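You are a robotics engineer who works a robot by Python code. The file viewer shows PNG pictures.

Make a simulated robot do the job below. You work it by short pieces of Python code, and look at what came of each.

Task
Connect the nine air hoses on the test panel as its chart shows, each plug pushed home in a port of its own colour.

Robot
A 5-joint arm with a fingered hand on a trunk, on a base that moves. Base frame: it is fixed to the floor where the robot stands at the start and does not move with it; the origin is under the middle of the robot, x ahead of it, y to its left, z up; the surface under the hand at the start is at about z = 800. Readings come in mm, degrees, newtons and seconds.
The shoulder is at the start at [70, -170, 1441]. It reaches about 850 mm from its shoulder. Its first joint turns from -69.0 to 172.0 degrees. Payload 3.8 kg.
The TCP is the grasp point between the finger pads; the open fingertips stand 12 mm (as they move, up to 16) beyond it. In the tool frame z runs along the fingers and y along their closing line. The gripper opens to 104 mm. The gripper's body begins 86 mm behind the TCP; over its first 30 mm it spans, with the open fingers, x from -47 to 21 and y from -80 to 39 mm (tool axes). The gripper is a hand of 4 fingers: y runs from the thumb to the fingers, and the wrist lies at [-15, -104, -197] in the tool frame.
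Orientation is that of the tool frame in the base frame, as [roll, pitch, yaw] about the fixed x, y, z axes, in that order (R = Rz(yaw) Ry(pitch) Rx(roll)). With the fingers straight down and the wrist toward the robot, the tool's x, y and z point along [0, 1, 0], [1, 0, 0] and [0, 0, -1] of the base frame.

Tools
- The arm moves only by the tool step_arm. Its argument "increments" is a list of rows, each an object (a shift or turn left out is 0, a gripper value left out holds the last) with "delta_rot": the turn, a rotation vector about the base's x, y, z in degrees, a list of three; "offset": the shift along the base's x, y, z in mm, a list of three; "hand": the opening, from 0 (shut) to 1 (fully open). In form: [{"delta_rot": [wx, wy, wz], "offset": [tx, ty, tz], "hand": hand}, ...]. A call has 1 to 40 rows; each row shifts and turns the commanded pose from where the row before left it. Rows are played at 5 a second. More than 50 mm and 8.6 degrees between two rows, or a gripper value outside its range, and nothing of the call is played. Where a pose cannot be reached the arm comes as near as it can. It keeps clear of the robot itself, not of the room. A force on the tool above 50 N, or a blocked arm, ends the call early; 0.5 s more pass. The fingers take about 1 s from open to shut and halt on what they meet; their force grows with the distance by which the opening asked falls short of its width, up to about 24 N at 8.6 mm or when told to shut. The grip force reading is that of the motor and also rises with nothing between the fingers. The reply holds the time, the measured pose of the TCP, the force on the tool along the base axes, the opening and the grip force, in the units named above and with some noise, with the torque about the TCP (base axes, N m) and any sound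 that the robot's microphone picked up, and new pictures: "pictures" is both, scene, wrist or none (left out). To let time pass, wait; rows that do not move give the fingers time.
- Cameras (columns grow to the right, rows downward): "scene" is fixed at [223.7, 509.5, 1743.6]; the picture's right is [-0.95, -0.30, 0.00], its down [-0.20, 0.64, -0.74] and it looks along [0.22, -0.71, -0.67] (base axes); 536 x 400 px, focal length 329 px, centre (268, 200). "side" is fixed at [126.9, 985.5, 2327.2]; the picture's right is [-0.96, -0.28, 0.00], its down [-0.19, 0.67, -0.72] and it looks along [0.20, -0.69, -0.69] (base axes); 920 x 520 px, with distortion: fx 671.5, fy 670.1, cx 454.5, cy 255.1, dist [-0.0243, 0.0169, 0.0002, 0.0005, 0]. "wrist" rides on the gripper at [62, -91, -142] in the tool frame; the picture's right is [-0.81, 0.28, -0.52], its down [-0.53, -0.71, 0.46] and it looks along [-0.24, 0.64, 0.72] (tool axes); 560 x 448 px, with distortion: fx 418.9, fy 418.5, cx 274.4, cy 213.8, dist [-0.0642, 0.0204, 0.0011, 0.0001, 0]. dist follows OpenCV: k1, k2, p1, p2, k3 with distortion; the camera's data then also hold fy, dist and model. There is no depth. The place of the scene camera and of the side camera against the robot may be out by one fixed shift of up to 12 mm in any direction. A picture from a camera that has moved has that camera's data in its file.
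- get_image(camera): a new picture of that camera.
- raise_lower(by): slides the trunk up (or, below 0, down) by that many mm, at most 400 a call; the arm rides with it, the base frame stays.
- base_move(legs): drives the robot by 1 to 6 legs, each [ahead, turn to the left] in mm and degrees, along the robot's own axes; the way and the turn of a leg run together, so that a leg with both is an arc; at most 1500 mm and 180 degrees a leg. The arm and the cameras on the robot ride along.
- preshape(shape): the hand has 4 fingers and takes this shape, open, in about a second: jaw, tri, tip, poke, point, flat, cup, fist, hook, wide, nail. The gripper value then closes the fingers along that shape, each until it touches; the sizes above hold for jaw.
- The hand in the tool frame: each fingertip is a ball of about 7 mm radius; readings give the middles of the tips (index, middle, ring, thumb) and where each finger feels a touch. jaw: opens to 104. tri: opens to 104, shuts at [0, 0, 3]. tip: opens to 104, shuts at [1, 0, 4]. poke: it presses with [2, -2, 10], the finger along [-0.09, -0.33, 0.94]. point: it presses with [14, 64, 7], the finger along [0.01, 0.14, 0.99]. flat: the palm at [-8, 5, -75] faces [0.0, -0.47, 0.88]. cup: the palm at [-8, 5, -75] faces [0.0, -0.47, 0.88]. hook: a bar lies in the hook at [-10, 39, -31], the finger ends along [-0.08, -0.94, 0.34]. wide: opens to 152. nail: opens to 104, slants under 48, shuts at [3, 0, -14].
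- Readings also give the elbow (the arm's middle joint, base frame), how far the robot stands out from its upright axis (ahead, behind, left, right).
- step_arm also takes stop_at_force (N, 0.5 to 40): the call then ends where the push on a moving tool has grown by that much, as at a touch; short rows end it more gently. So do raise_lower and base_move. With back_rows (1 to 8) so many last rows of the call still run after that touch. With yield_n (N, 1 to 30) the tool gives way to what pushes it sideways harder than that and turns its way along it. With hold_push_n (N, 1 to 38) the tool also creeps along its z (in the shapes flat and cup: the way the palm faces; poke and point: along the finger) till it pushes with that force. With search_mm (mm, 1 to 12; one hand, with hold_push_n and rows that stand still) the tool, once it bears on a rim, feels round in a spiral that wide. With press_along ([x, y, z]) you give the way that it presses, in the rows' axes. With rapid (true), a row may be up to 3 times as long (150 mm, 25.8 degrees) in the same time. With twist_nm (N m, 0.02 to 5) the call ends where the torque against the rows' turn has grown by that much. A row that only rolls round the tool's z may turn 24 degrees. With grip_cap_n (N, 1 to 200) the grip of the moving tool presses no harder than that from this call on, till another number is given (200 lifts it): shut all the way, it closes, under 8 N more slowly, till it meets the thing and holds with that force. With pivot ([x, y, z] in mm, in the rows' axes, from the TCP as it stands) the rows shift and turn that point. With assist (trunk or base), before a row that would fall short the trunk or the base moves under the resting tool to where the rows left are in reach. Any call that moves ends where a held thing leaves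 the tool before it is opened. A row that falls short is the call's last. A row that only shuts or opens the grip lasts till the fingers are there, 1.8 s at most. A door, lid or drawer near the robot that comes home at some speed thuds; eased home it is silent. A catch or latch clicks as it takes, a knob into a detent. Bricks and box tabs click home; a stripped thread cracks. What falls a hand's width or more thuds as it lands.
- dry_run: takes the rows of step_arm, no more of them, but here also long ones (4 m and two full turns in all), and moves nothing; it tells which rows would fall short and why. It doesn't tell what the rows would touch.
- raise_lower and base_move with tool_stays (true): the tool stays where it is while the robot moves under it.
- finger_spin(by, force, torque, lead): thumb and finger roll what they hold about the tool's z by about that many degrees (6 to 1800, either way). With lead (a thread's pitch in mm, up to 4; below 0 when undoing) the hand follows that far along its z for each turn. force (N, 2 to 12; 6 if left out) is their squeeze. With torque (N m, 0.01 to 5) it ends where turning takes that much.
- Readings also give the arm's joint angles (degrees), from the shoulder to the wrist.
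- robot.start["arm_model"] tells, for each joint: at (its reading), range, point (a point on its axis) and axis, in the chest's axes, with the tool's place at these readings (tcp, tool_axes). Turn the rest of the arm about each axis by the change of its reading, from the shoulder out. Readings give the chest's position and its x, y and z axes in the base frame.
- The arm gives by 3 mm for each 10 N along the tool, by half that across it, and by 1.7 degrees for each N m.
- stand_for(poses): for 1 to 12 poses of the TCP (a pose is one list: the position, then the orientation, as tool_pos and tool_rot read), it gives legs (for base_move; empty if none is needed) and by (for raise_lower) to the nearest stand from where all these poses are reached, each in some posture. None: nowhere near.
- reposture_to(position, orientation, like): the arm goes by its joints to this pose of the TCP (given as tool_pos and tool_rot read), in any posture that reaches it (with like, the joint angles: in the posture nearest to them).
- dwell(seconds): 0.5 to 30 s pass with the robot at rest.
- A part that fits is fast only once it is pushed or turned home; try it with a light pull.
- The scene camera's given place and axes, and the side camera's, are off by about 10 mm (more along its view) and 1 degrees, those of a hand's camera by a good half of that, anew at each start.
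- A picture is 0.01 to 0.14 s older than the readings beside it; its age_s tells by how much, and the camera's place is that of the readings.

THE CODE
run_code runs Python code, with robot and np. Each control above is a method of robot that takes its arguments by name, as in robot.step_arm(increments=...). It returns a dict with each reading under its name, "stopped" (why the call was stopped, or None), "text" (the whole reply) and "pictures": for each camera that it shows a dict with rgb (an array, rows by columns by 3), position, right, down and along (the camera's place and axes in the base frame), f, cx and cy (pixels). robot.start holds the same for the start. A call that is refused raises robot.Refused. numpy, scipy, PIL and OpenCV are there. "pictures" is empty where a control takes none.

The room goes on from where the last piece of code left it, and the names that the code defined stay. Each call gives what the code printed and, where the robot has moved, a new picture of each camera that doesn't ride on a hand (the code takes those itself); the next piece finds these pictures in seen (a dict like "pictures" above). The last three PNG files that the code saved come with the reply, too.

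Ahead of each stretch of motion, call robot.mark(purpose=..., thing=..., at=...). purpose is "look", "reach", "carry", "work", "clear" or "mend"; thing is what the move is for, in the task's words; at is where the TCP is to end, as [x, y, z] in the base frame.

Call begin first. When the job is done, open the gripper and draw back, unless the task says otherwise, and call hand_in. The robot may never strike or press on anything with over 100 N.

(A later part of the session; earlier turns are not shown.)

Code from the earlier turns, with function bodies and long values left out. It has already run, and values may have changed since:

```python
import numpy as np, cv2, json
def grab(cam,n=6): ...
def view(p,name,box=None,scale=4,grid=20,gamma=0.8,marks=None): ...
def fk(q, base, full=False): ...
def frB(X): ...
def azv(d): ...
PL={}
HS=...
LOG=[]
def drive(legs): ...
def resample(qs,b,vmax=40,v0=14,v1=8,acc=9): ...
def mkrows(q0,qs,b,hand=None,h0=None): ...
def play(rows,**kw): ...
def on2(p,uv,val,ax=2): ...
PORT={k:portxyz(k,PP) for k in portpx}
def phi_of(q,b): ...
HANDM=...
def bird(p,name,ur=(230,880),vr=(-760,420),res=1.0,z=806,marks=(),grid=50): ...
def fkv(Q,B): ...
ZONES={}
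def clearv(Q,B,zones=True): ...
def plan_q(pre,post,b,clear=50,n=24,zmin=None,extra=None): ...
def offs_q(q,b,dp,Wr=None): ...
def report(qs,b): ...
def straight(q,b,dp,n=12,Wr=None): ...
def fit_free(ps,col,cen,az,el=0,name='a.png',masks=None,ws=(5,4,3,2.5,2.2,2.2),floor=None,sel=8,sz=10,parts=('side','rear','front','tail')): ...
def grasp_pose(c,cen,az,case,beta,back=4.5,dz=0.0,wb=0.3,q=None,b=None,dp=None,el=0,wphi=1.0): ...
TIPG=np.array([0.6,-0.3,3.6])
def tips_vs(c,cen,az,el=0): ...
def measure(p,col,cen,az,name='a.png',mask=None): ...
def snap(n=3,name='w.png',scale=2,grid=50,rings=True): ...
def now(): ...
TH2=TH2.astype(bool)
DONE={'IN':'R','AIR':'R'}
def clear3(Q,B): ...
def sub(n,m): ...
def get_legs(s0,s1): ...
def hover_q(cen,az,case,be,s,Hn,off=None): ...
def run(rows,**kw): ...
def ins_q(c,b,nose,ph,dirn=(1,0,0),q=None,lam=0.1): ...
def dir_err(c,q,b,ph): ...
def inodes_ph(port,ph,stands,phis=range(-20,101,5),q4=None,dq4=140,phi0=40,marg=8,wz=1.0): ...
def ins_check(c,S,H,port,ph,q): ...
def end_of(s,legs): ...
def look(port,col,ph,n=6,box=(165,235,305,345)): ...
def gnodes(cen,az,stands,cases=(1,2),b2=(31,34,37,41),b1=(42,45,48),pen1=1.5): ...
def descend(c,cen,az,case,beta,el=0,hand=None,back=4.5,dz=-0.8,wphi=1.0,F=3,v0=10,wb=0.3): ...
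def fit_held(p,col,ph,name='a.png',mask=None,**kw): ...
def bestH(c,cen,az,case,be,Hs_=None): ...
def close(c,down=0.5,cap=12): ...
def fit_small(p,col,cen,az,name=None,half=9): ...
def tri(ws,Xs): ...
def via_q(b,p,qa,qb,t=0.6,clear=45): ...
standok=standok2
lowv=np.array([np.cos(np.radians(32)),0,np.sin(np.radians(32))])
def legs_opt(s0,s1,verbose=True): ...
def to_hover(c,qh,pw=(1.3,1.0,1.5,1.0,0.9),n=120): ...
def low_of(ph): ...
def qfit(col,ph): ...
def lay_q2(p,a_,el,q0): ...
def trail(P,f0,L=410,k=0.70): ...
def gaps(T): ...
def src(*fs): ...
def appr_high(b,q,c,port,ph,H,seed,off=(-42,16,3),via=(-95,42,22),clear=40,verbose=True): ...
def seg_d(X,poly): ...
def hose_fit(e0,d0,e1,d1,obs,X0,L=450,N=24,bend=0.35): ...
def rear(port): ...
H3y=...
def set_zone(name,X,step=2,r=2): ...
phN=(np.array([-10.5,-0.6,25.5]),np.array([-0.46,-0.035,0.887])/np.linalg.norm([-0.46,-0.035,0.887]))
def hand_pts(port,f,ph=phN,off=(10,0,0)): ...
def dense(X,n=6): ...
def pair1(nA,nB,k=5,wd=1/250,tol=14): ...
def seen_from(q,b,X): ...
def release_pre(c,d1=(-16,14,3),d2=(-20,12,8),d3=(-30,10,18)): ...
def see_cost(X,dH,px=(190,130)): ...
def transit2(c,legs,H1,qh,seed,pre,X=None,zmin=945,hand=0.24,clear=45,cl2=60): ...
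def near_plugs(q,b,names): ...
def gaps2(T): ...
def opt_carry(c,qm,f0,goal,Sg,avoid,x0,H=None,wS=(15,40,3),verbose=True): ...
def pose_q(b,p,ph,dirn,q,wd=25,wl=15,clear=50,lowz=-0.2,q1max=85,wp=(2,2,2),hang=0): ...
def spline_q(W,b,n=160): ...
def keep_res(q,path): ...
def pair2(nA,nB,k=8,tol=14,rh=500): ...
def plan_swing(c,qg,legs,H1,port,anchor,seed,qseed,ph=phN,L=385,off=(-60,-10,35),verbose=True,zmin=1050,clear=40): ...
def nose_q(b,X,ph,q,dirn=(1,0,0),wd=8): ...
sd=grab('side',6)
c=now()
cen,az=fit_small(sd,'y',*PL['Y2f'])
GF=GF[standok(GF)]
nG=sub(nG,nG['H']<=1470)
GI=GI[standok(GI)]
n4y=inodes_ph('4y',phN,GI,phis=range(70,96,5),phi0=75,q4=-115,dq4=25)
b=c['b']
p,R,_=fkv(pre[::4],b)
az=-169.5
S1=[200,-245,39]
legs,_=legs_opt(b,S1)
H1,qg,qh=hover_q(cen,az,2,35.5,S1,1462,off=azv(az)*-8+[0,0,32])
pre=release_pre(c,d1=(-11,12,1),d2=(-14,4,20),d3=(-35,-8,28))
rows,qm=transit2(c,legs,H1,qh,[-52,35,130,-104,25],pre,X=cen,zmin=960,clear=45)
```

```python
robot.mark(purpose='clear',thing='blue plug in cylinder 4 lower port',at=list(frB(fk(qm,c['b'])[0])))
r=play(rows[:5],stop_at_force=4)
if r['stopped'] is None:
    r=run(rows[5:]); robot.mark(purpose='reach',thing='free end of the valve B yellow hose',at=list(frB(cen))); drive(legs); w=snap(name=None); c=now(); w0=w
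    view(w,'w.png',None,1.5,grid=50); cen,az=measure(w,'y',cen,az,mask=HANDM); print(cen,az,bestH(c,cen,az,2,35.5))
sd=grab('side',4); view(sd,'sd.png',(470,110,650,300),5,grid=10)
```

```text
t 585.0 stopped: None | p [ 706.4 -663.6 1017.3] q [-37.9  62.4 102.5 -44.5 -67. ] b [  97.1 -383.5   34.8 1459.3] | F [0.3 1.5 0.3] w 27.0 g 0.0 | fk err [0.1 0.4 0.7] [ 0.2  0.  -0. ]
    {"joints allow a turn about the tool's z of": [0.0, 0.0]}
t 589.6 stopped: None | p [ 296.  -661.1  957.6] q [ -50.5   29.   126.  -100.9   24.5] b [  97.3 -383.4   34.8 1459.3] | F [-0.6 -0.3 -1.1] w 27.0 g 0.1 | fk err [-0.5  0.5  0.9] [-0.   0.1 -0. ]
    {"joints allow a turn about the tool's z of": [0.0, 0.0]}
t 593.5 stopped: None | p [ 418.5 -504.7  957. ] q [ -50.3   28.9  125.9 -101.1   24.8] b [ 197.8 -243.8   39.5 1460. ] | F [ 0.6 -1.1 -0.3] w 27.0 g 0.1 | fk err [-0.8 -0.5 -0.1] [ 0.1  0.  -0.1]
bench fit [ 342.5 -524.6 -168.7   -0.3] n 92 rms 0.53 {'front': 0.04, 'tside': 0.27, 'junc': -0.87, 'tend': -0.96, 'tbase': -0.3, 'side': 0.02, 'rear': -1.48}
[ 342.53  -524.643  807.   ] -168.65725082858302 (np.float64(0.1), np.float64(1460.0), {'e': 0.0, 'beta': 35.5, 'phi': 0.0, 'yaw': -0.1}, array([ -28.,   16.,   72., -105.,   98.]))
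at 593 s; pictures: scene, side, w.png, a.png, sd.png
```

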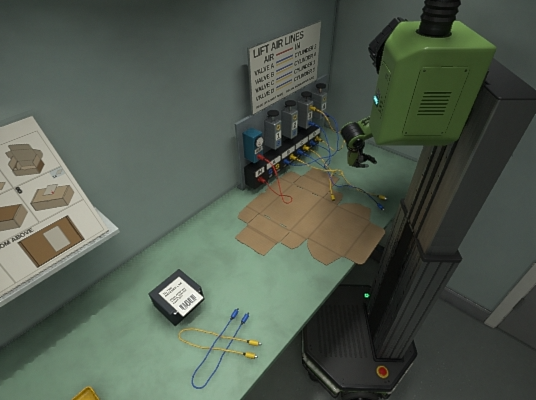

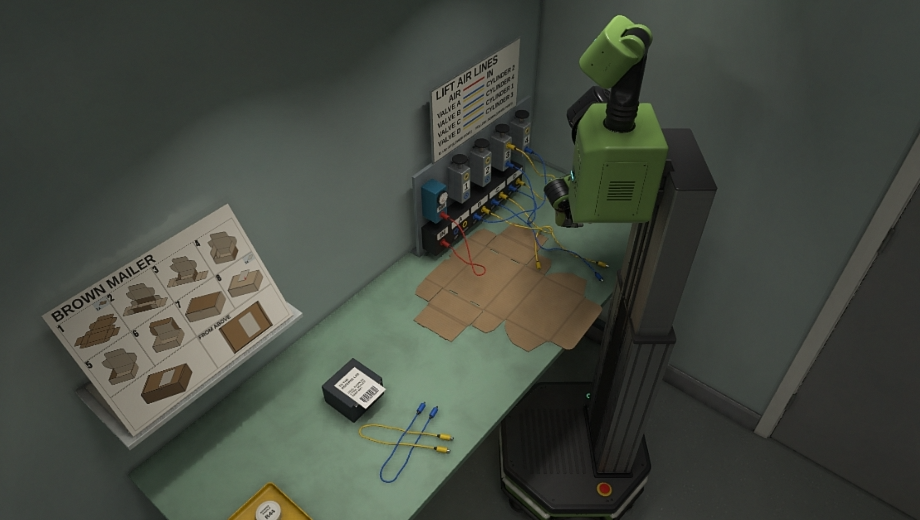

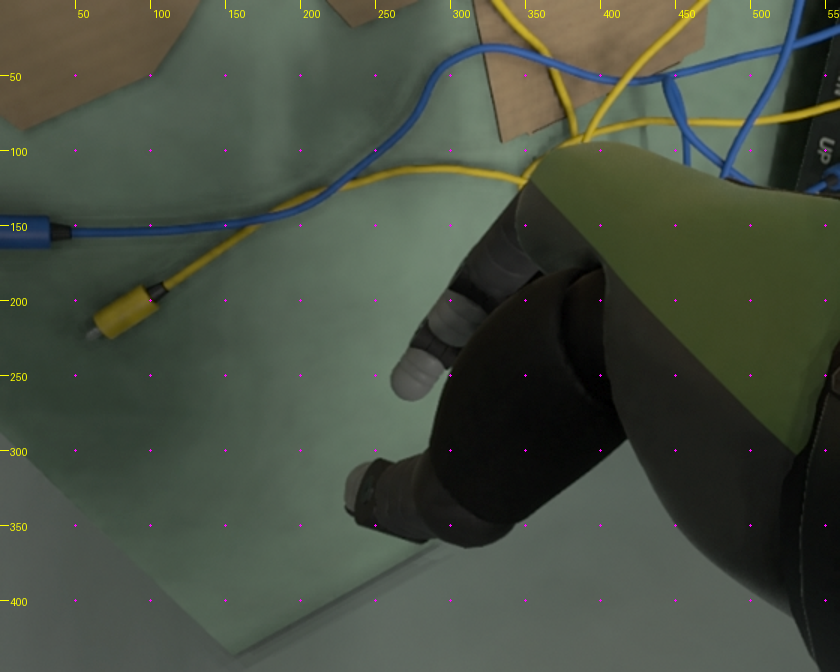

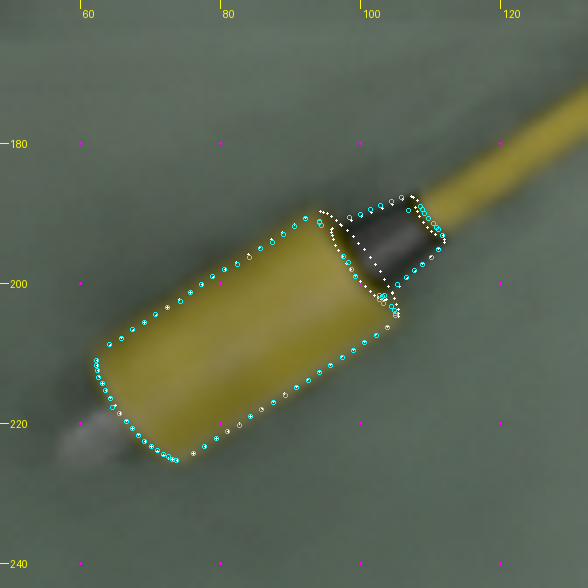

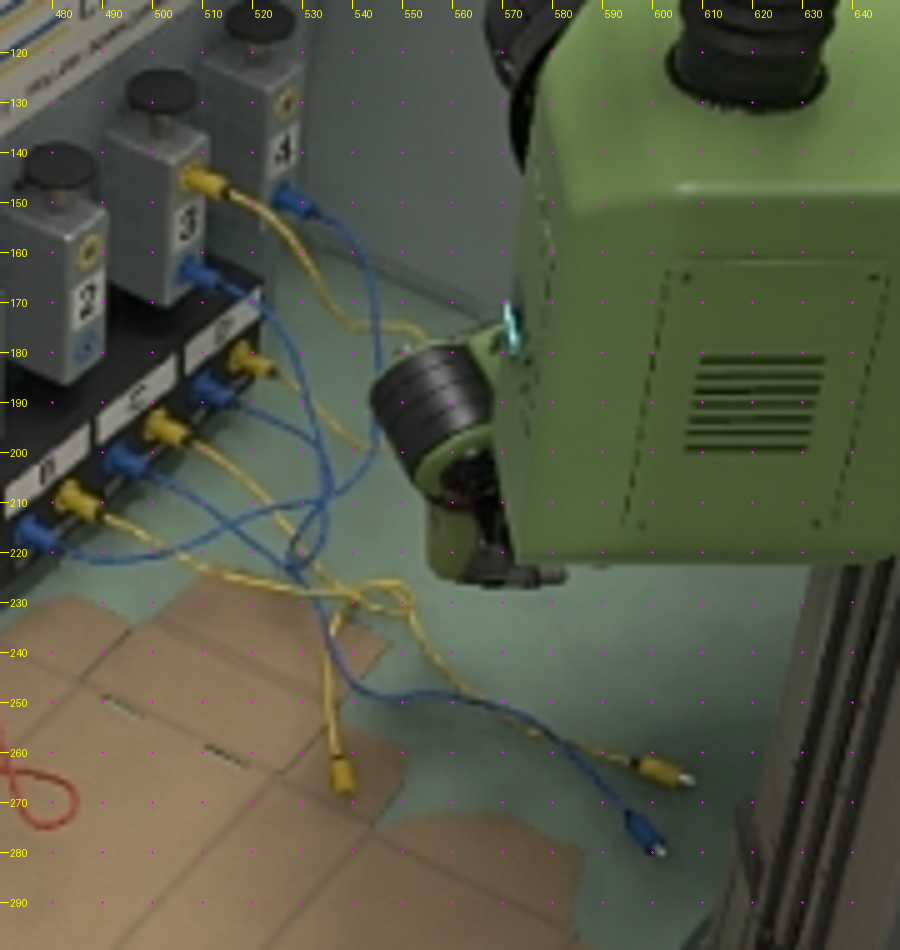

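```python
qg,info=grasp_pose(c,cen,az,2,35.5,dz=1.5,q=qg,wb=0.3); qh=offs_q(qg,c['b'],azv(az)*-6+[0,0,30]); qh[3]=max(qh[3],-113); print(info,qh.round())
qs=resample(to_hover(c,qh),c['b'],vmax=44); report(qs,c['b']); assert clearv(qs,c['b'])[0].min()>10 and min(min(near_plugs(q,c['b'],['Y1f','B1f']).values()) for q in qs)>10
r=run(mkrows(c['q'],qs,c['b'],0.21)); w=snap(name=None); c=now()
cc,aa,ee=fit_free([w0,w],'y',cen,az,masks=[HANDM,HANDM],ws=(4,3,2.5,2.2,2.2),floor=800.,sel=2); view(w,'w.png',None,1.5,grid=50)
b=c['b']; qg,info=grasp_pose(c,cc,aa,2,35.5,dz=-1.5,q=qg,wb=0.3); print(info,near_plugs(qg,b,['Y1f','B1f']))
for lg in([(0,-24)],[(0,-28)],[(-30,-26)],[(-60,-24)]):
    _,q0_,_=plan_swing(c,qg,lg,b[3],'4y',rear('By'),[-45,60,130,-95,-30],[-20,50,103,-52,-105],zmin=1040,L=370,off=(-60,-5,15)); ins_check(c,end_of(b,lg),b[3],'4y',phN,q0_)
```

```text
{'e': 0.0, 'beta': 35.5, 'phi': 0.1, 'yaw': -0.1} [ -31.   17.   82. -112.   98.]
rows 16 env [136 133 128 121 112 102  91  80  69  58  48  38  30  25  22  21] self 108.0
  path [[418, -503, 956], [413, -498, 948], [407, -496, 932], [400, -498, 912], [392, -503, 890], [381, -510, 868], [367, -517, 851], [358, -521, 843]] [ 356. -522.  842.]
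t 597.1 stopped: None | p [ 355.3 -522.8  841.1] q [ -31.2   16.9   81.6 -111.5   97.7] b [ 197.5 -244.1   39.5 1460. ] | F [ 0.7 -0.3 -0.5] w 23.5 g 0.2 | fk err [ 0.3  0.2 -0.4] [ 0.1  0.  -0.1]
    {"joints allow a turn about the tool's z of": [10.0, -10.0]}
free fit [ 342.6 -524.5  807.2 -170.3    1.3   -0.2] n [94, 98] rms 0.48
{'e': 0.0, 'beta': 35.4, 'phi': 0.5, 'yaw': -1.2} {'Y1f': 12.8, 'B1f': 22.0}
6.0 qm [-58.  65. 135. -75. -42.] hand [ 636. -468. 1040.] [ 572. -563. 1040.] [ 507. -627. 1040.] nose [ 1.  -0.1 -0.2] [ 0.8 -0.5 -0.2] low z -0.36 tether 230.0 361.0 clear 40.0 | ins [-27.  58. 105. -51. -96.] 87.1 S [ 198. -244.   15. 1460.]
1460.0 [-41.  71. 110. -46. -73.] [-27.  58. 105. -51. -96.] [ -21.   54.  102.  -52. -103.] e 0.0 0.0 phi 79.4 89.1 dir [-0.1 -0.7] [ 0. -0.] [-0.  0.] clear [24.0, -2.0, 134.0, 274.0]
6.38 qm [-51.  58. 135. -77. -53.] hand [ 645. -447. 1040.] [ 574. -560. 1040.] [ 497. -634. 1040.] nose [ 1.  -0.1 -0.2] [ 0.8 -0.5 -0.2] low z -0.36 tether 223.0 370.0 clear 40.0 | ins [ -18.   49.  104.  -53. -111.] 88.8 S [ 198. -244.   11. 1460.]
1460.0 [ -26.   55.  109.  -52. -100.] [ -18.   49.  104.  -53. -111.] [ -13.   47.  101.  -54. -116.] e 0.0 0.0 phi 86.0 89.8 dir [ 0. -0.] [ 0. -0.] [-0.  0.] clear [24.0, -3.0, 130.0, 247.0]
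6.53 qm [-46.  54. 133. -76. -63.] hand [ 663. -424. 1040.] [ 590. -544. 1040.] [ 511. -624. 1040.] nose [ 1.   0.  -0.2] [ 0.9 -0.4 -0.2] low z -0.36 tether 213.0 359.0 clear 40.0 | ins [ -14.   47.  101.  -55. -113.] 89.1 S [ 171. -257.   13. 1460.]
1460.0 [ -22.   52.  106.  -54. -104.] [ -14.   47.  101.  -55. -113.] [ -10.   45.   98.  -55. -118.] e 0.0 0.0 phi 87.1 89.9 dir [ 0. -0.] [ 0. -0.] [-0.  0.] clear [24.0, -3.0, 129.0, 240.0]
6.66 qm [-41.  50. 132. -80. -66.] hand [ 673. -420. 1040.] [ 591. -543. 1040.] [ 507. -625. 1040.] nose [ 1.  -0.1 -0.2] [ 0.9 -0.4 -0.2] low z -0.36 tether 208.0 361.0 clear 40.0 | ins [ -11.   46.   98.  -56. -115.] 89.1 S [ 145. -272.   15. 1460.]
1460.0 [ -18.   50.  104.  -56. -107.] [ -11.   46.   98.  -56. -115.] [  -7.   44.   95.  -55. -119.] e 0.0 0.0 phi 87.7 89.7 dir [ 0. -0.] [ 0. -0.] [-0.  0.] clear [24.0, -3.0, 129.0, 235.0]
at 597 s; pictures: scene, side, a.png, w.png
```

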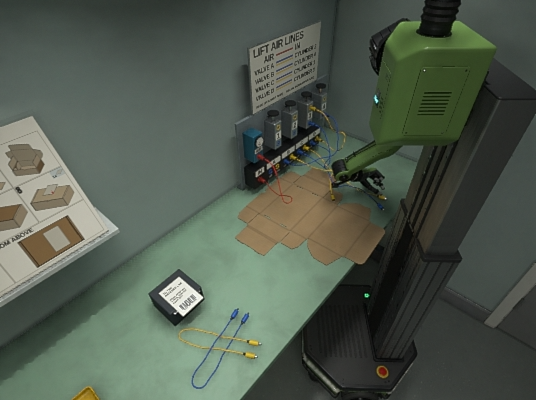

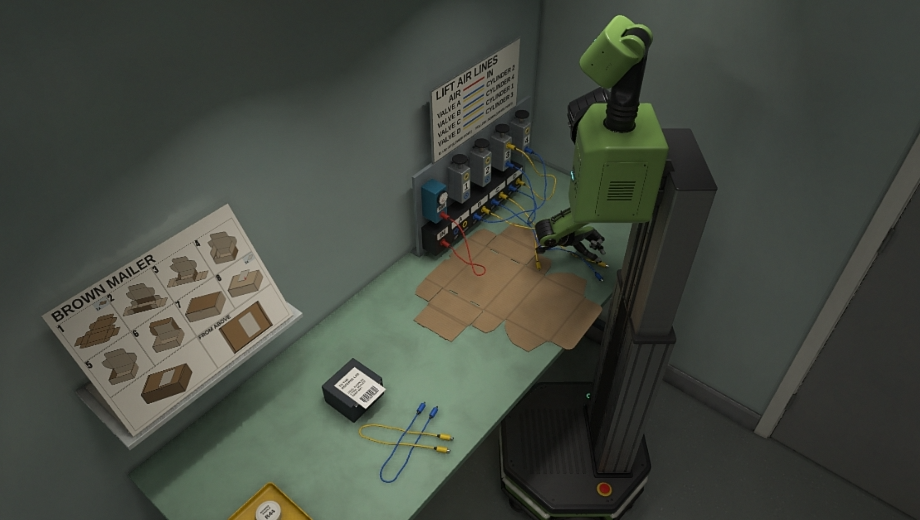

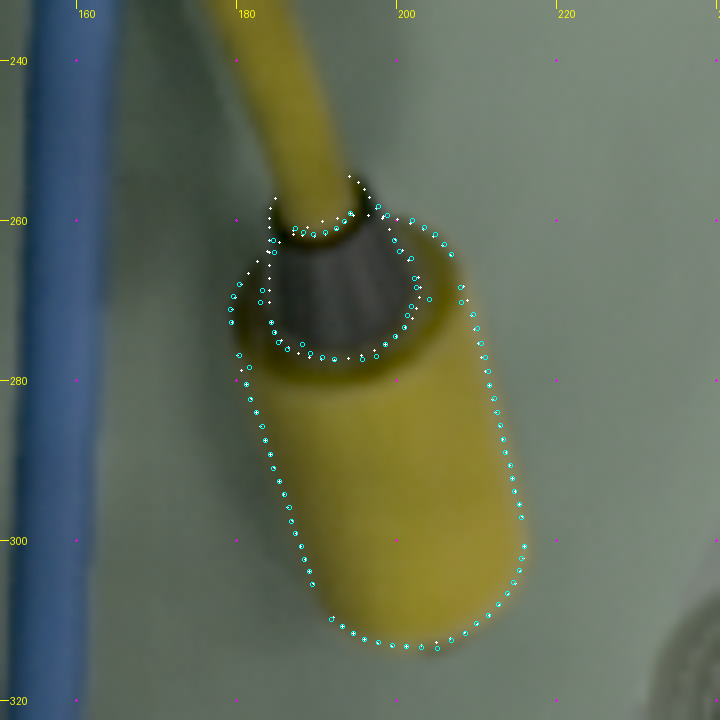

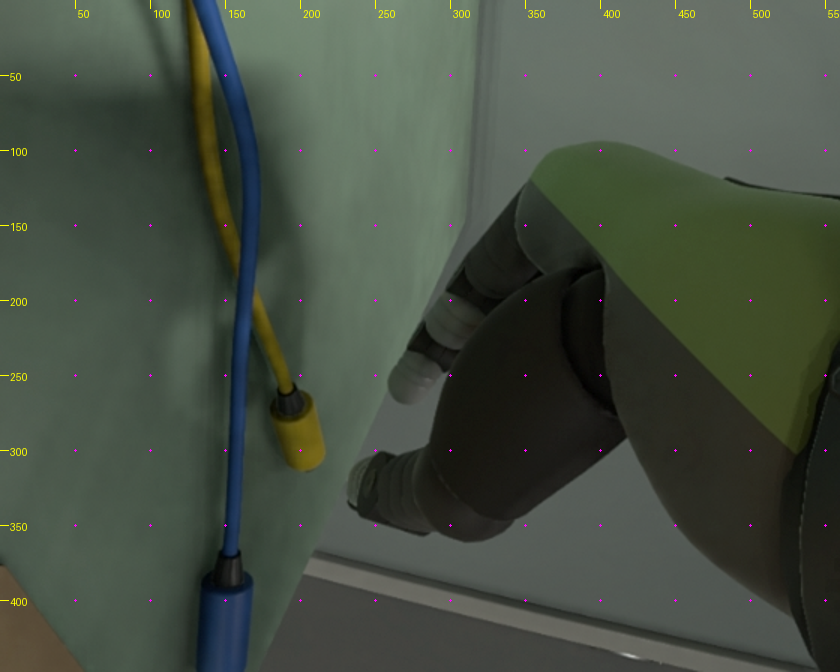

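```python
cen=np.array([cc[0],cc[1],807.]); az=-169.6
c,w=descend(c,cen,az,2,35.3,hand=0.2,back=4.0,dz=-1.5,F=3.5); tips_vs(c,cen,az)
dn=0.7 if LOG[-1]['ft_force'][2]<2.5 else 0.4
c,w=close(c,down=dn,cap=12)
ph35=(TIPG+25.5*np.array([-0.579,-0.03,0.815]),np.array([-0.579,-0.03,0.815]))
ph=fit_held(w,'y',ph35,mask=TH2,name='a.png'); ph=fit_held(w,'y',ph,mask=TH2,name='a.png'); print(low_of(ph))
b=c['b']; legs=[(0,-27)]; qm,q0_,q1_=plan_swing(c,c['q'],legs,b[3],'4y',rear('By'),[-45,60,130,-95,-30],[-20,50,103,-52,-105],zmin=1045,L=378,off=(-60,-5,15))
pre=straight(c['q'],b,(2,-8,14),n=5); qV=via_q(b,np.array([430,-570,900.]),pre[-1],qm,t=0.3); print(qV.round(),fk(qV,b)[0].round())
path=np.r_[pre,plan_q([pre[-1],2*pre[-1]-pre[0],qV],[qm],b,clear=45)]; qs=resample(path,b,vmax=45,v0=7,v1=14,acc=8); report(qs,b); p,R,_=fkv(qs,b)
for i in range(0,len(qs),3): print(qs[i].round(),p[i].round(),'nose',(R[i]@phN[1]).round(1),'low',(R[i]@lowv).round(1),np.linalg.norm(p[i]-45*R[i]@phN[1]-rear('By')).round())
rows=mkrows(c['q'],qs,b)
```

```text
{'e': 0.0, 'beta': 35.2, 'phi': 0.3, 'yaw': -0.6} [11.0, 129.0, 129.0, 105.0]
t 598.9 stopped: None | p [ 350.1 -524.1  809.2] q [ -27.4   15.5   71.6 -105.1   98.1] b [ 197.9 -244.8   39.5 1460.3] | F [ 0.3 -0.5  1.5] w 23.0 g 1.1 | fk err [-0.1 -0.7 -1. ] [ 0.1  0.  -0.1]
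    {'touch': [[2.8, 20.3, 11.7], None, None, [2.7, -21.1, 11.8]], "joints allow a turn about the tool's z of": [10.0, -10.0]}
tips against plug: along -4.8 side 0.2 up -0.1
t 600.3 stopped: None | p [ 350.  -524.6  809.2] q [ -27.4   15.5   71.4 -105.1   98.2] b [ 197.8 -244.7   39.5 1460.3] | F [-0.8 -1.4  3.6] w 18.2 g 12.2 | fk err [ 0.7 -0.4 -1. ] [ 0.2 -0.  -0. ]
    {'mean force': [-0.6, -1.21, 4.13], 'touch': [[2.1, 10.2, 5.1], None, None, [1.5, -5.8, 2.2]], "joints allow a turn about the tool's z of": [10.0, -10.0]}
   tips [1.3, 12.7, 2.3] [-0.6, -11.3, 1.2]
held n 65 rms 0.62 dr -0.2 | ahead 3.1 low -1.2 y 1.9 beta -37.3 yaw -1.3 nose [-15.7   1.4  23.1]
held n 65 rms 0.62 dr -0.2 | ahead 3.1 low -1.2 y 1.9 beta -37.4 yaw -1.3 nose [-15.7   1.4  23.1]
-1.101107378067977
6.32 qm [-50.  57. 135. -81. -50.] hand [ 644. -457. 1045.] [ 574. -566. 1045.] [ 499. -637. 1045.] nose [ 1.  -0.2 -0.2] [ 0.8 -0.6 -0.2] low z -0.36 tether 227.0 369.0 clear 40.0 | ins [ -20.   51.  104.  -53. -108.] 88.5 S [ 198. -245.   12. 1460.]
[ -38.   29.   97. -106.   53.] [ 430. -570.  899.]
rows 29 env [-5  6 13 20 28 36 44 52 60 68 66 63 63 67 71 74 75 68 63 62 63 60 59 62 68 75 82 87 89] self 106.0
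  path [[350, -527, 815], [383, -541, 848], [440, -535, 880], [493, -521, 914], [542, -505, 951], [585, -490, 989], [624, -473, 1025], [644, -457, 1045]] [ 644. -457. 1045.]
[ -28.   16.   73. -106.   98.] [ 350. -527.  815.] nose [-1.  -0.2 -0.1] low [ 0.1 -0.  -1. ] 355.0
[ -32.   19.   82. -108.   89.] [ 370. -540.  841.] nose [-1.  -0.3 -0.1] low [-0.   0.1 -1. ] 336.0
[ -35.   23.   91. -105.   69.] [ 412. -539.  864.] nose [-0.8 -0.5 -0.1] low [-0.2  0.3 -0.9] 296.0
[ -37.   27.  101. -102.   50.] [ 453. -531.  888.] nose [-0.6 -0.8 -0.1] low [-0.4  0.3 -0.9] 262.0
[-38.  31. 109. -98.  31.] [ 493. -521.  914.] nose [-0.3 -0.9 -0.1] low [-0.6  0.2 -0.8] 237.0
[-41.  36. 117. -94.  13.] [ 530. -509.  941.] nose [ 0.  -1.  -0.2] low [-0.7  0.  -0.7] 223.0
[-43.  40. 123. -90.  -4.] [ 564. -497.  970.] nose [ 0.4 -0.9 -0.2] low [-0.7 -0.3 -0.6] 219.0
[-46.  46. 128. -86. -21.] [ 595. -486.  998.] nose [ 0.7 -0.7 -0.2] low [-0.6 -0.6 -0.6] 220.0
[-49.  52. 132. -83. -37.] [ 624. -473. 1025.] nose [ 0.9 -0.4 -0.2] low [-0.4 -0.8 -0.5] 223.0
[-50.  57. 134. -82. -48.] [ 642. -460. 1042.] nose [ 1.  -0.2 -0.2] low [-0.2 -0.9 -0.4] 226.0
at 600 s; pictures: scene, side, a.png
```

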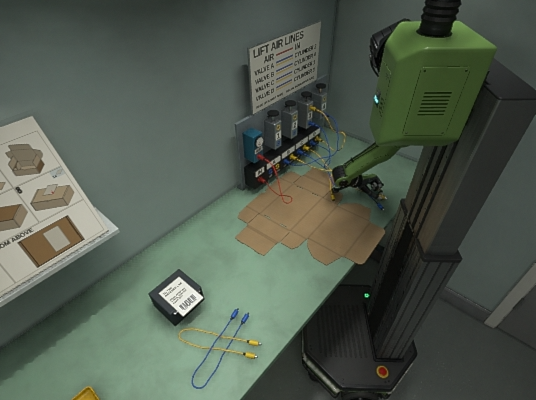

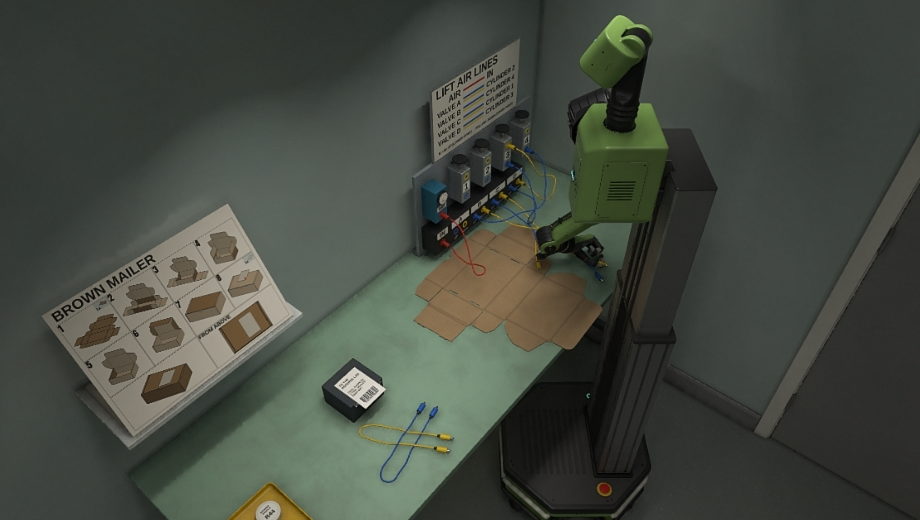

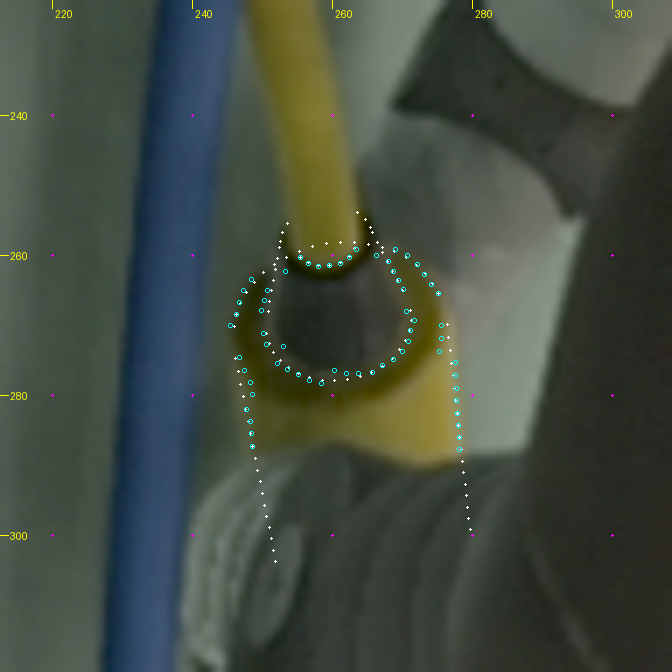

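```python
qa=via_q(b,np.array([385,-555,900.]),pre[-1],qm,t=0.2); qb=via_q(b,np.array([490,-530,1005.]),pre[-1],qm,t=0.55); qa[3]=max(qa[3],-111); qb[3]=max(qb[3],-106)
path=np.r_[pre,spline_q([pre[-1],qa,qb,qm],b)[1:]]; qs=resample(path,b,vmax=45,v0=7,v1=14,acc=8); report(qs,b); p,R,_=fkv(qs,b); d_=np.linalg.norm(p-45*R@phN[1]-rear('By'),axis=1); print(d_.round(),qs.min(0).round(),qs.max(0).round())
assert clearv(qs,b)[0][4:].min()>18 and d_.max()<385 and qs[:,3].min()>-114 and qs[:,0].min()>-66
robot.mark(purpose='carry',thing='yellow hose plug to cylinder 4 upper port',at=list(frB(PORT['4y']+[-60,0,10])))
r=run(mkrows(c['q'],qs,b),grip_cap_n=12); assert r['stopped'] is None
w1,ph=qfit('y',ph); print(low_of(ph))
if -2.5<low_of(ph)<0.8:
    drive(legs); w,ph=qfit('y',ph); print(low_of(ph))
c=now(); sd=grab('side',1); view(w,'w.png',None,1.5,grid=50); view(sd,'sd.png',(470,110,650,300),5,grid=10)
```

```text
rows 29 env [ -6   4  12  23  37  53  69  84  98 112 109 108 111 111 110 110 108 101  96  91  84  77  73  72  74  79  84  87  89] self 106.0
  path [[350, -527, 815], [362, -548, 857], [401, -554, 917], [455, -538, 968], [508, -521, 1005], [562, -504, 1026], [616, -478, 1039], [644, -457, 1045]] [ 644. -457. 1045.]
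[355. 354. 351. 349. 345. 340. 333. 326. 317. 309. 301. 295. 290. 285. 282. 279. 275. 272. 268. 264. 259. 254. 249. 243. 238. 234. 230. 228. 227.] [ -50.   16.   73. -110.  -50.] [-28.  57. 135. -81.  98.]
t 606.6 stopped: None | p [ 644.6 -456.1 1042.7] q [-49.4  56.3 134.4 -81.7 -51.1] b [ 198.  -245.    39.5 1460.3] | F [-0.4 -0.9 -0.5] w 14.9 g 5.3 | fk err [-0.9  0.5 -1.4] [ 0.1  0.  -0.1]
    {'touch': [[1.9, 8.0, 3.6], None, None, [0.7, -6.2, 3.4]], "joints allow a turn about the tool's z of": [0.0, 0.0]}
held n 69 rms 0.3 dr -0.2 | ahead 0.7 low -0.7 y -0.5 beta -37.2 yaw -1.7 nose [-13.7  -1.2  21.5]
-0.568251809479172
t 608.8 stopped: None | p [ 499.6 -637.8 1042.2] q [-49.5  56.3 134.3 -81.6 -51. ] b [ 197.7 -245.2   12.5 1460.3] | F [ 1.  -0.   0.3] w 14.9 g 5.9 | fk err [ 0.1 -0.3 -1.3] [ 0.1 -0.1 -0.1]
    {'touch': [[0.8, 7.6, 3.0], None, None, [1.8, -5.8, 3.7]]}
held n 72 rms 0.43 dr -0.2 | ahead -0.5 low 0.4 y -0.5 beta -24.7 yaw -2.4 nose [-8.  -1.4 23.5]
0.5222612598700294
at 610 s; pictures: scene, side, w.png, sd.png
```

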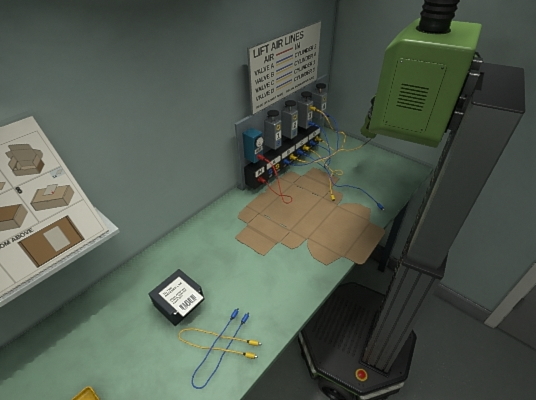

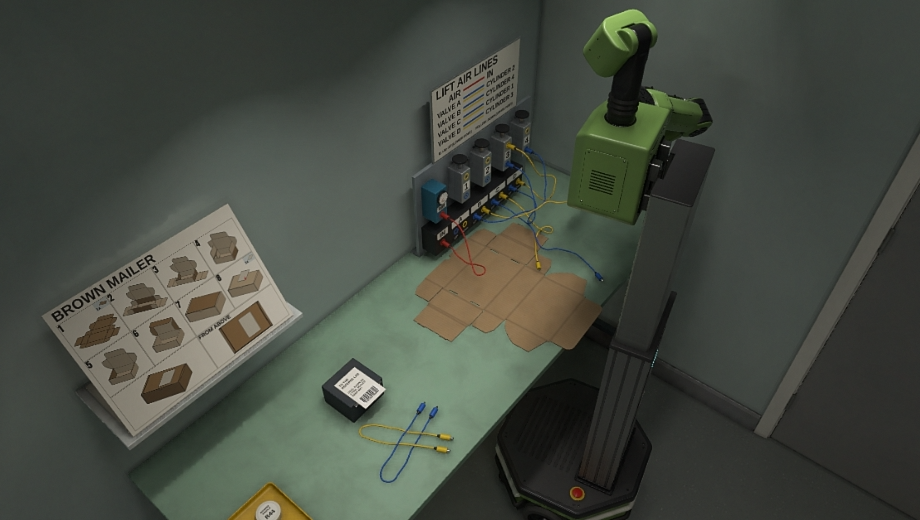

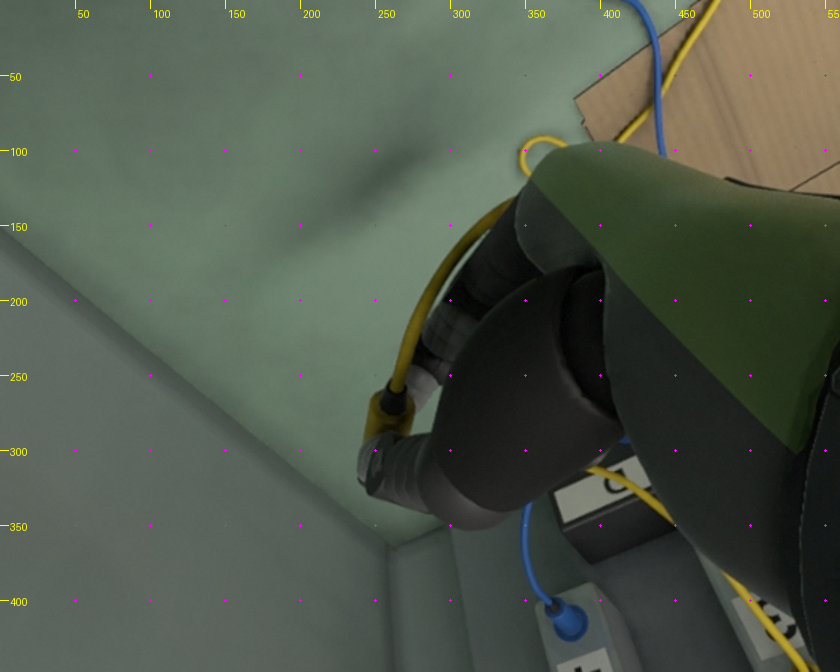

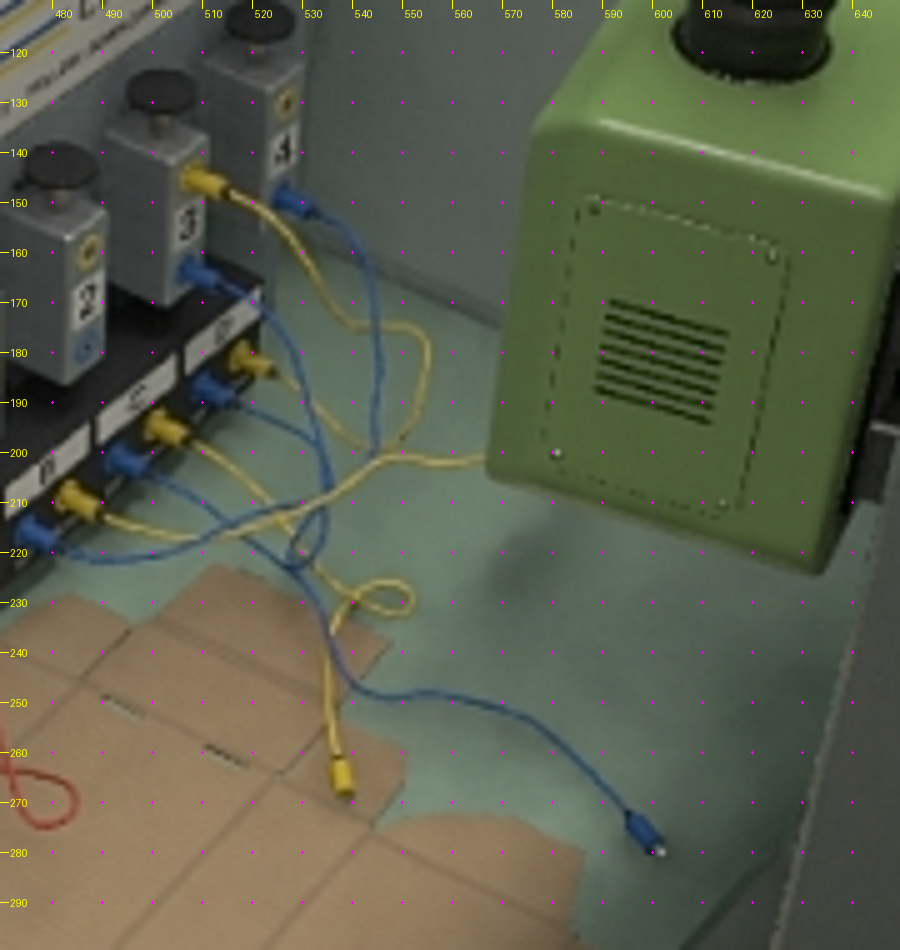

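```python
b=c['b']; P4=PORT['4y']; phx=(ph[0]+[0.7,0,0.3],(ph[1]+[0.025,0,0.01])/np.linalg.norm(ph[1]+[0.025,0,0.01]))
q0,e=ins_q(c,b,P4,phx,q=q0_); q1,e1=ins_q(c,b,P4+[-22,-2,2],phx,q=q0,lam=0.1)
q2=nose_q(b,P4+[-60,-8,12],phx,q1*0.8+c['q']*0.2); q3=nose_q(b,P4+[-135,0,14],phx,q1*0.45+c['q']*0.55)
print(q0.round(),q1.round(),q2.round(),q3.round(),e1,phi_of(q1,b),dir_err(c,q1,b,phx))
path=spline_q([c['q'],q3,q2,q1],b); qs=resample(path,b,vmax=34,v0=10,v1=5,acc=8); p,R,_=fkv(qs,b); h=np.array(HS,float); C=p[:,None]+np.einsum('nij,kj->nki',R,h[:,:3]); D=(np.linalg.norm(C[:,:,None]-dense(H3y)[None,None],axis=-1)-h[None,:,3:4]).min((1,2)); print(D.round(),clear3(qs,b)[0].round(),(p+R@phx[0]-P4)[-6:].round().astype(int).tolist())
if D.min()>-5 and clear3(qs,b)[0].min()>15 and e1<1:
    r=play(mkrows(c['q'],qs,b)); c,w,ph,TG=look('4y','y',phx,n=2); print(low_of(ph)); view(w,'w.png',None,1.5,grid=50)
```

```text
[ -21.   52.  103.  -50. -111.] [ -28.   58.  107.  -48. -101.] [-38.  68. 114. -55. -88.] [-51.  76. 126. -70. -76.] 0.006798575609063896 88.1 [ 0.  -0.1]
[112. 108. 103.  96.  91.  86.  81.  77.  72.  59.  47.  39.  32.  27.  25.] [221. 224. 228. 232. 228. 220. 210. 193. 171. 141. 110.  85.  72.  64.  62.] [[-101, -3, 16], [-69, -7, 14], [-44, -8, 10], [-32, -5, 7], [-25, -3, 4], [-22, -2, 3]]
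t 614.6 stopped: stopped in row 11: the held thing left the tool; the commanded pose is now the measured one | p [ 604.6 -668.5 1080. ] q [-51.4  76.1 127.1 -71.1 -73.6] b [ 196.7 -243.9   12.5 1460.8] | F [-0.4 -0.1 -1.1] w 6.3 g 0.1 | fk err [ 1.1 -0.2 -2.7] [ 0.  -0.2  0. ]
    {"joints allow a turn about the tool's z of": [0.0, -10.0], 'heard': 'thud', 'stopped in row 11': 'the held thing left the tool; the commanded pose is now the measured one'}
rings ['3b', '4b', '4y'] [ 1.08 -0.05 -0.13  0.01 -0.02 -0.06] max res 0.6
held n 0 rms nan dr 0.0 | ahead -0.5 low 0.6 y 1.4 beta -23.1 yaw -1.8 nose [-7.3  0.7 23.9]
TG [-0.1 -0.  -0. ] nose-port [-141.5    0.8   11.6] dir [ -9.9 -10.6] rear [-175.5    6.8   18.1]
0.6991883854368987
at 615 s; pictures: scene, side, a.png, w.png
```

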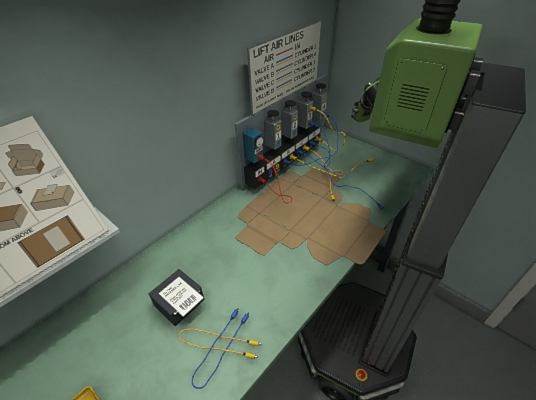

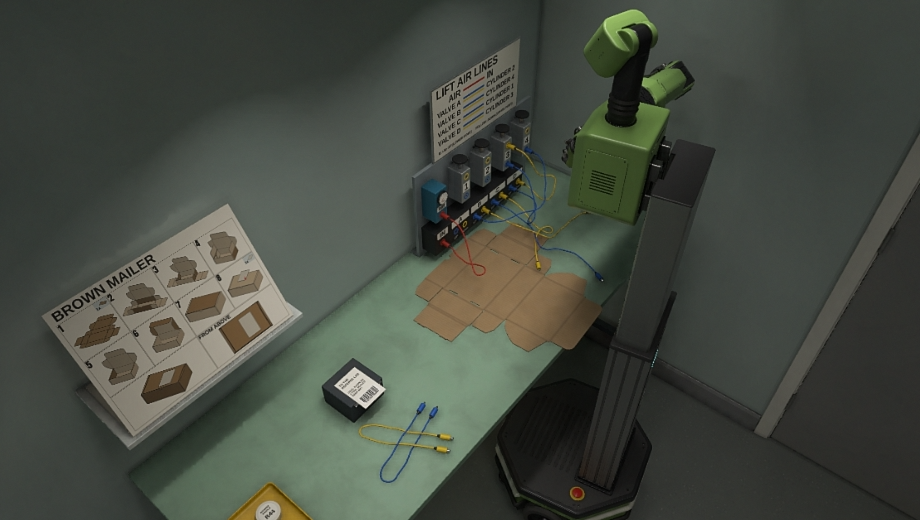

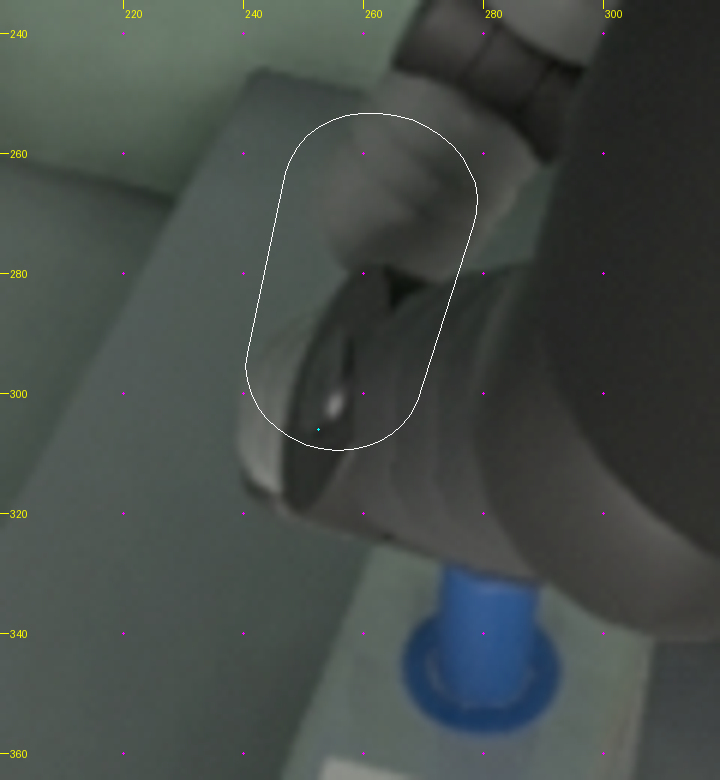

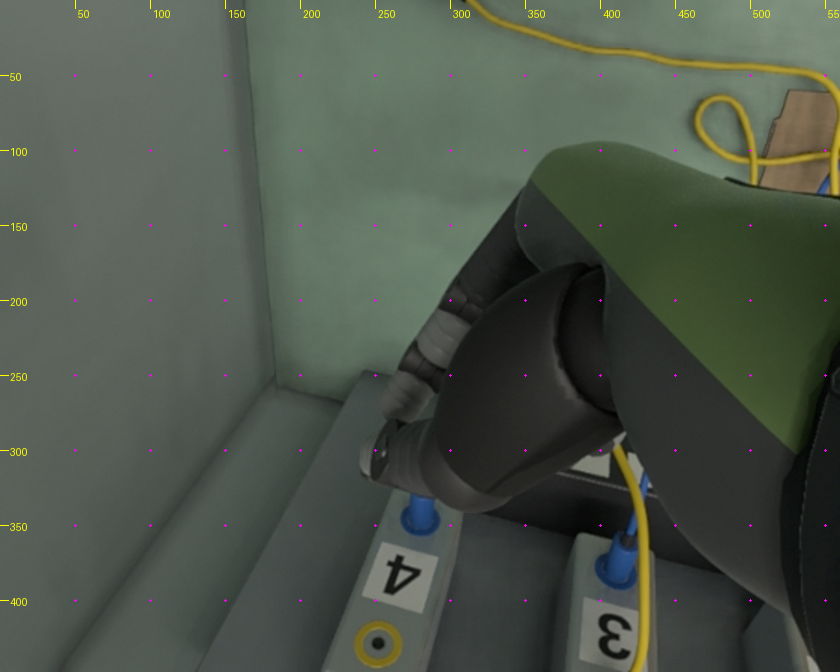

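```python
sd=grab('side',6); sc=grab('scene',8); w=snap(name=None); c=now(); bird(sc,'c.png',(300,800),(-860,-360),0.5); bird(w,'b.png',(300,800),(-860,-360),0.5); view(sc,'sc.png',(330,135,400,185),14,grid=10)
print(on2(w,(310,0),804.),on2(w,(335,18),802.))
for r_ in LOG[-7:]: print(r_['time_s'],r_['gripper_width'],r_['grasp_force'],r_['fingertips'])
```

```text
rings ['4b', '4y'] [-0.07 -0.09  0.41  0.04 -0.03 -0.01] max res 0.2
[ 524.849 -715.44   804.   ] [ 537.837 -691.189  802.   ]
593.5 27.0 0.1 [[-0.4, 19.7, 3.2], [-8.9, -3.1, -46.5], [-25.3, -7.4, -56.0], [-0.1, -21.1, 3.1]]
597.1 23.5 0.2 [[-0.2, 17.2, 3.4], [-8.7, -4.0, -46.8], [-25.3, -7.4, -56.0], [0.0, -19.0, 2.4]]
598.9 23.0 1.1 [[-0.2, 17.2, 3.4], [-8.7, -3.9, -46.8], [-25.3, -7.4, -56.0], [-1.3, -17.0, 1.6]]
600.3 18.2 12.2 [[1.3, 12.7, 2.3], [-8.1, -3.0, -58.5], [-24.9, -6.4, -65.2], [-0.6, -11.3, 1.2]]
606.6 14.9 5.3 [[0.7, 13.0, 4.6], [-7.8, -1.8, -58.6], [-24.1, -3.7, -65.1], [0.1, -11.6, 2.6]]
608.8 14.9 5.9 [[0.7, 13.0, 4.6], [-7.8, -1.8, -58.6], [-24.1, -3.7, -65.1], [0.1, -11.6, 2.6]]
614.6 6.3 0.1 [[1.0, 9.9, 3.7], [-8.8, -4.6, -47.1], [-24.9, -6.9, -56.0], [-0.5, -8.5, 2.9]]
at 615 s; pictures: c.png, b.png, sc.png
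```

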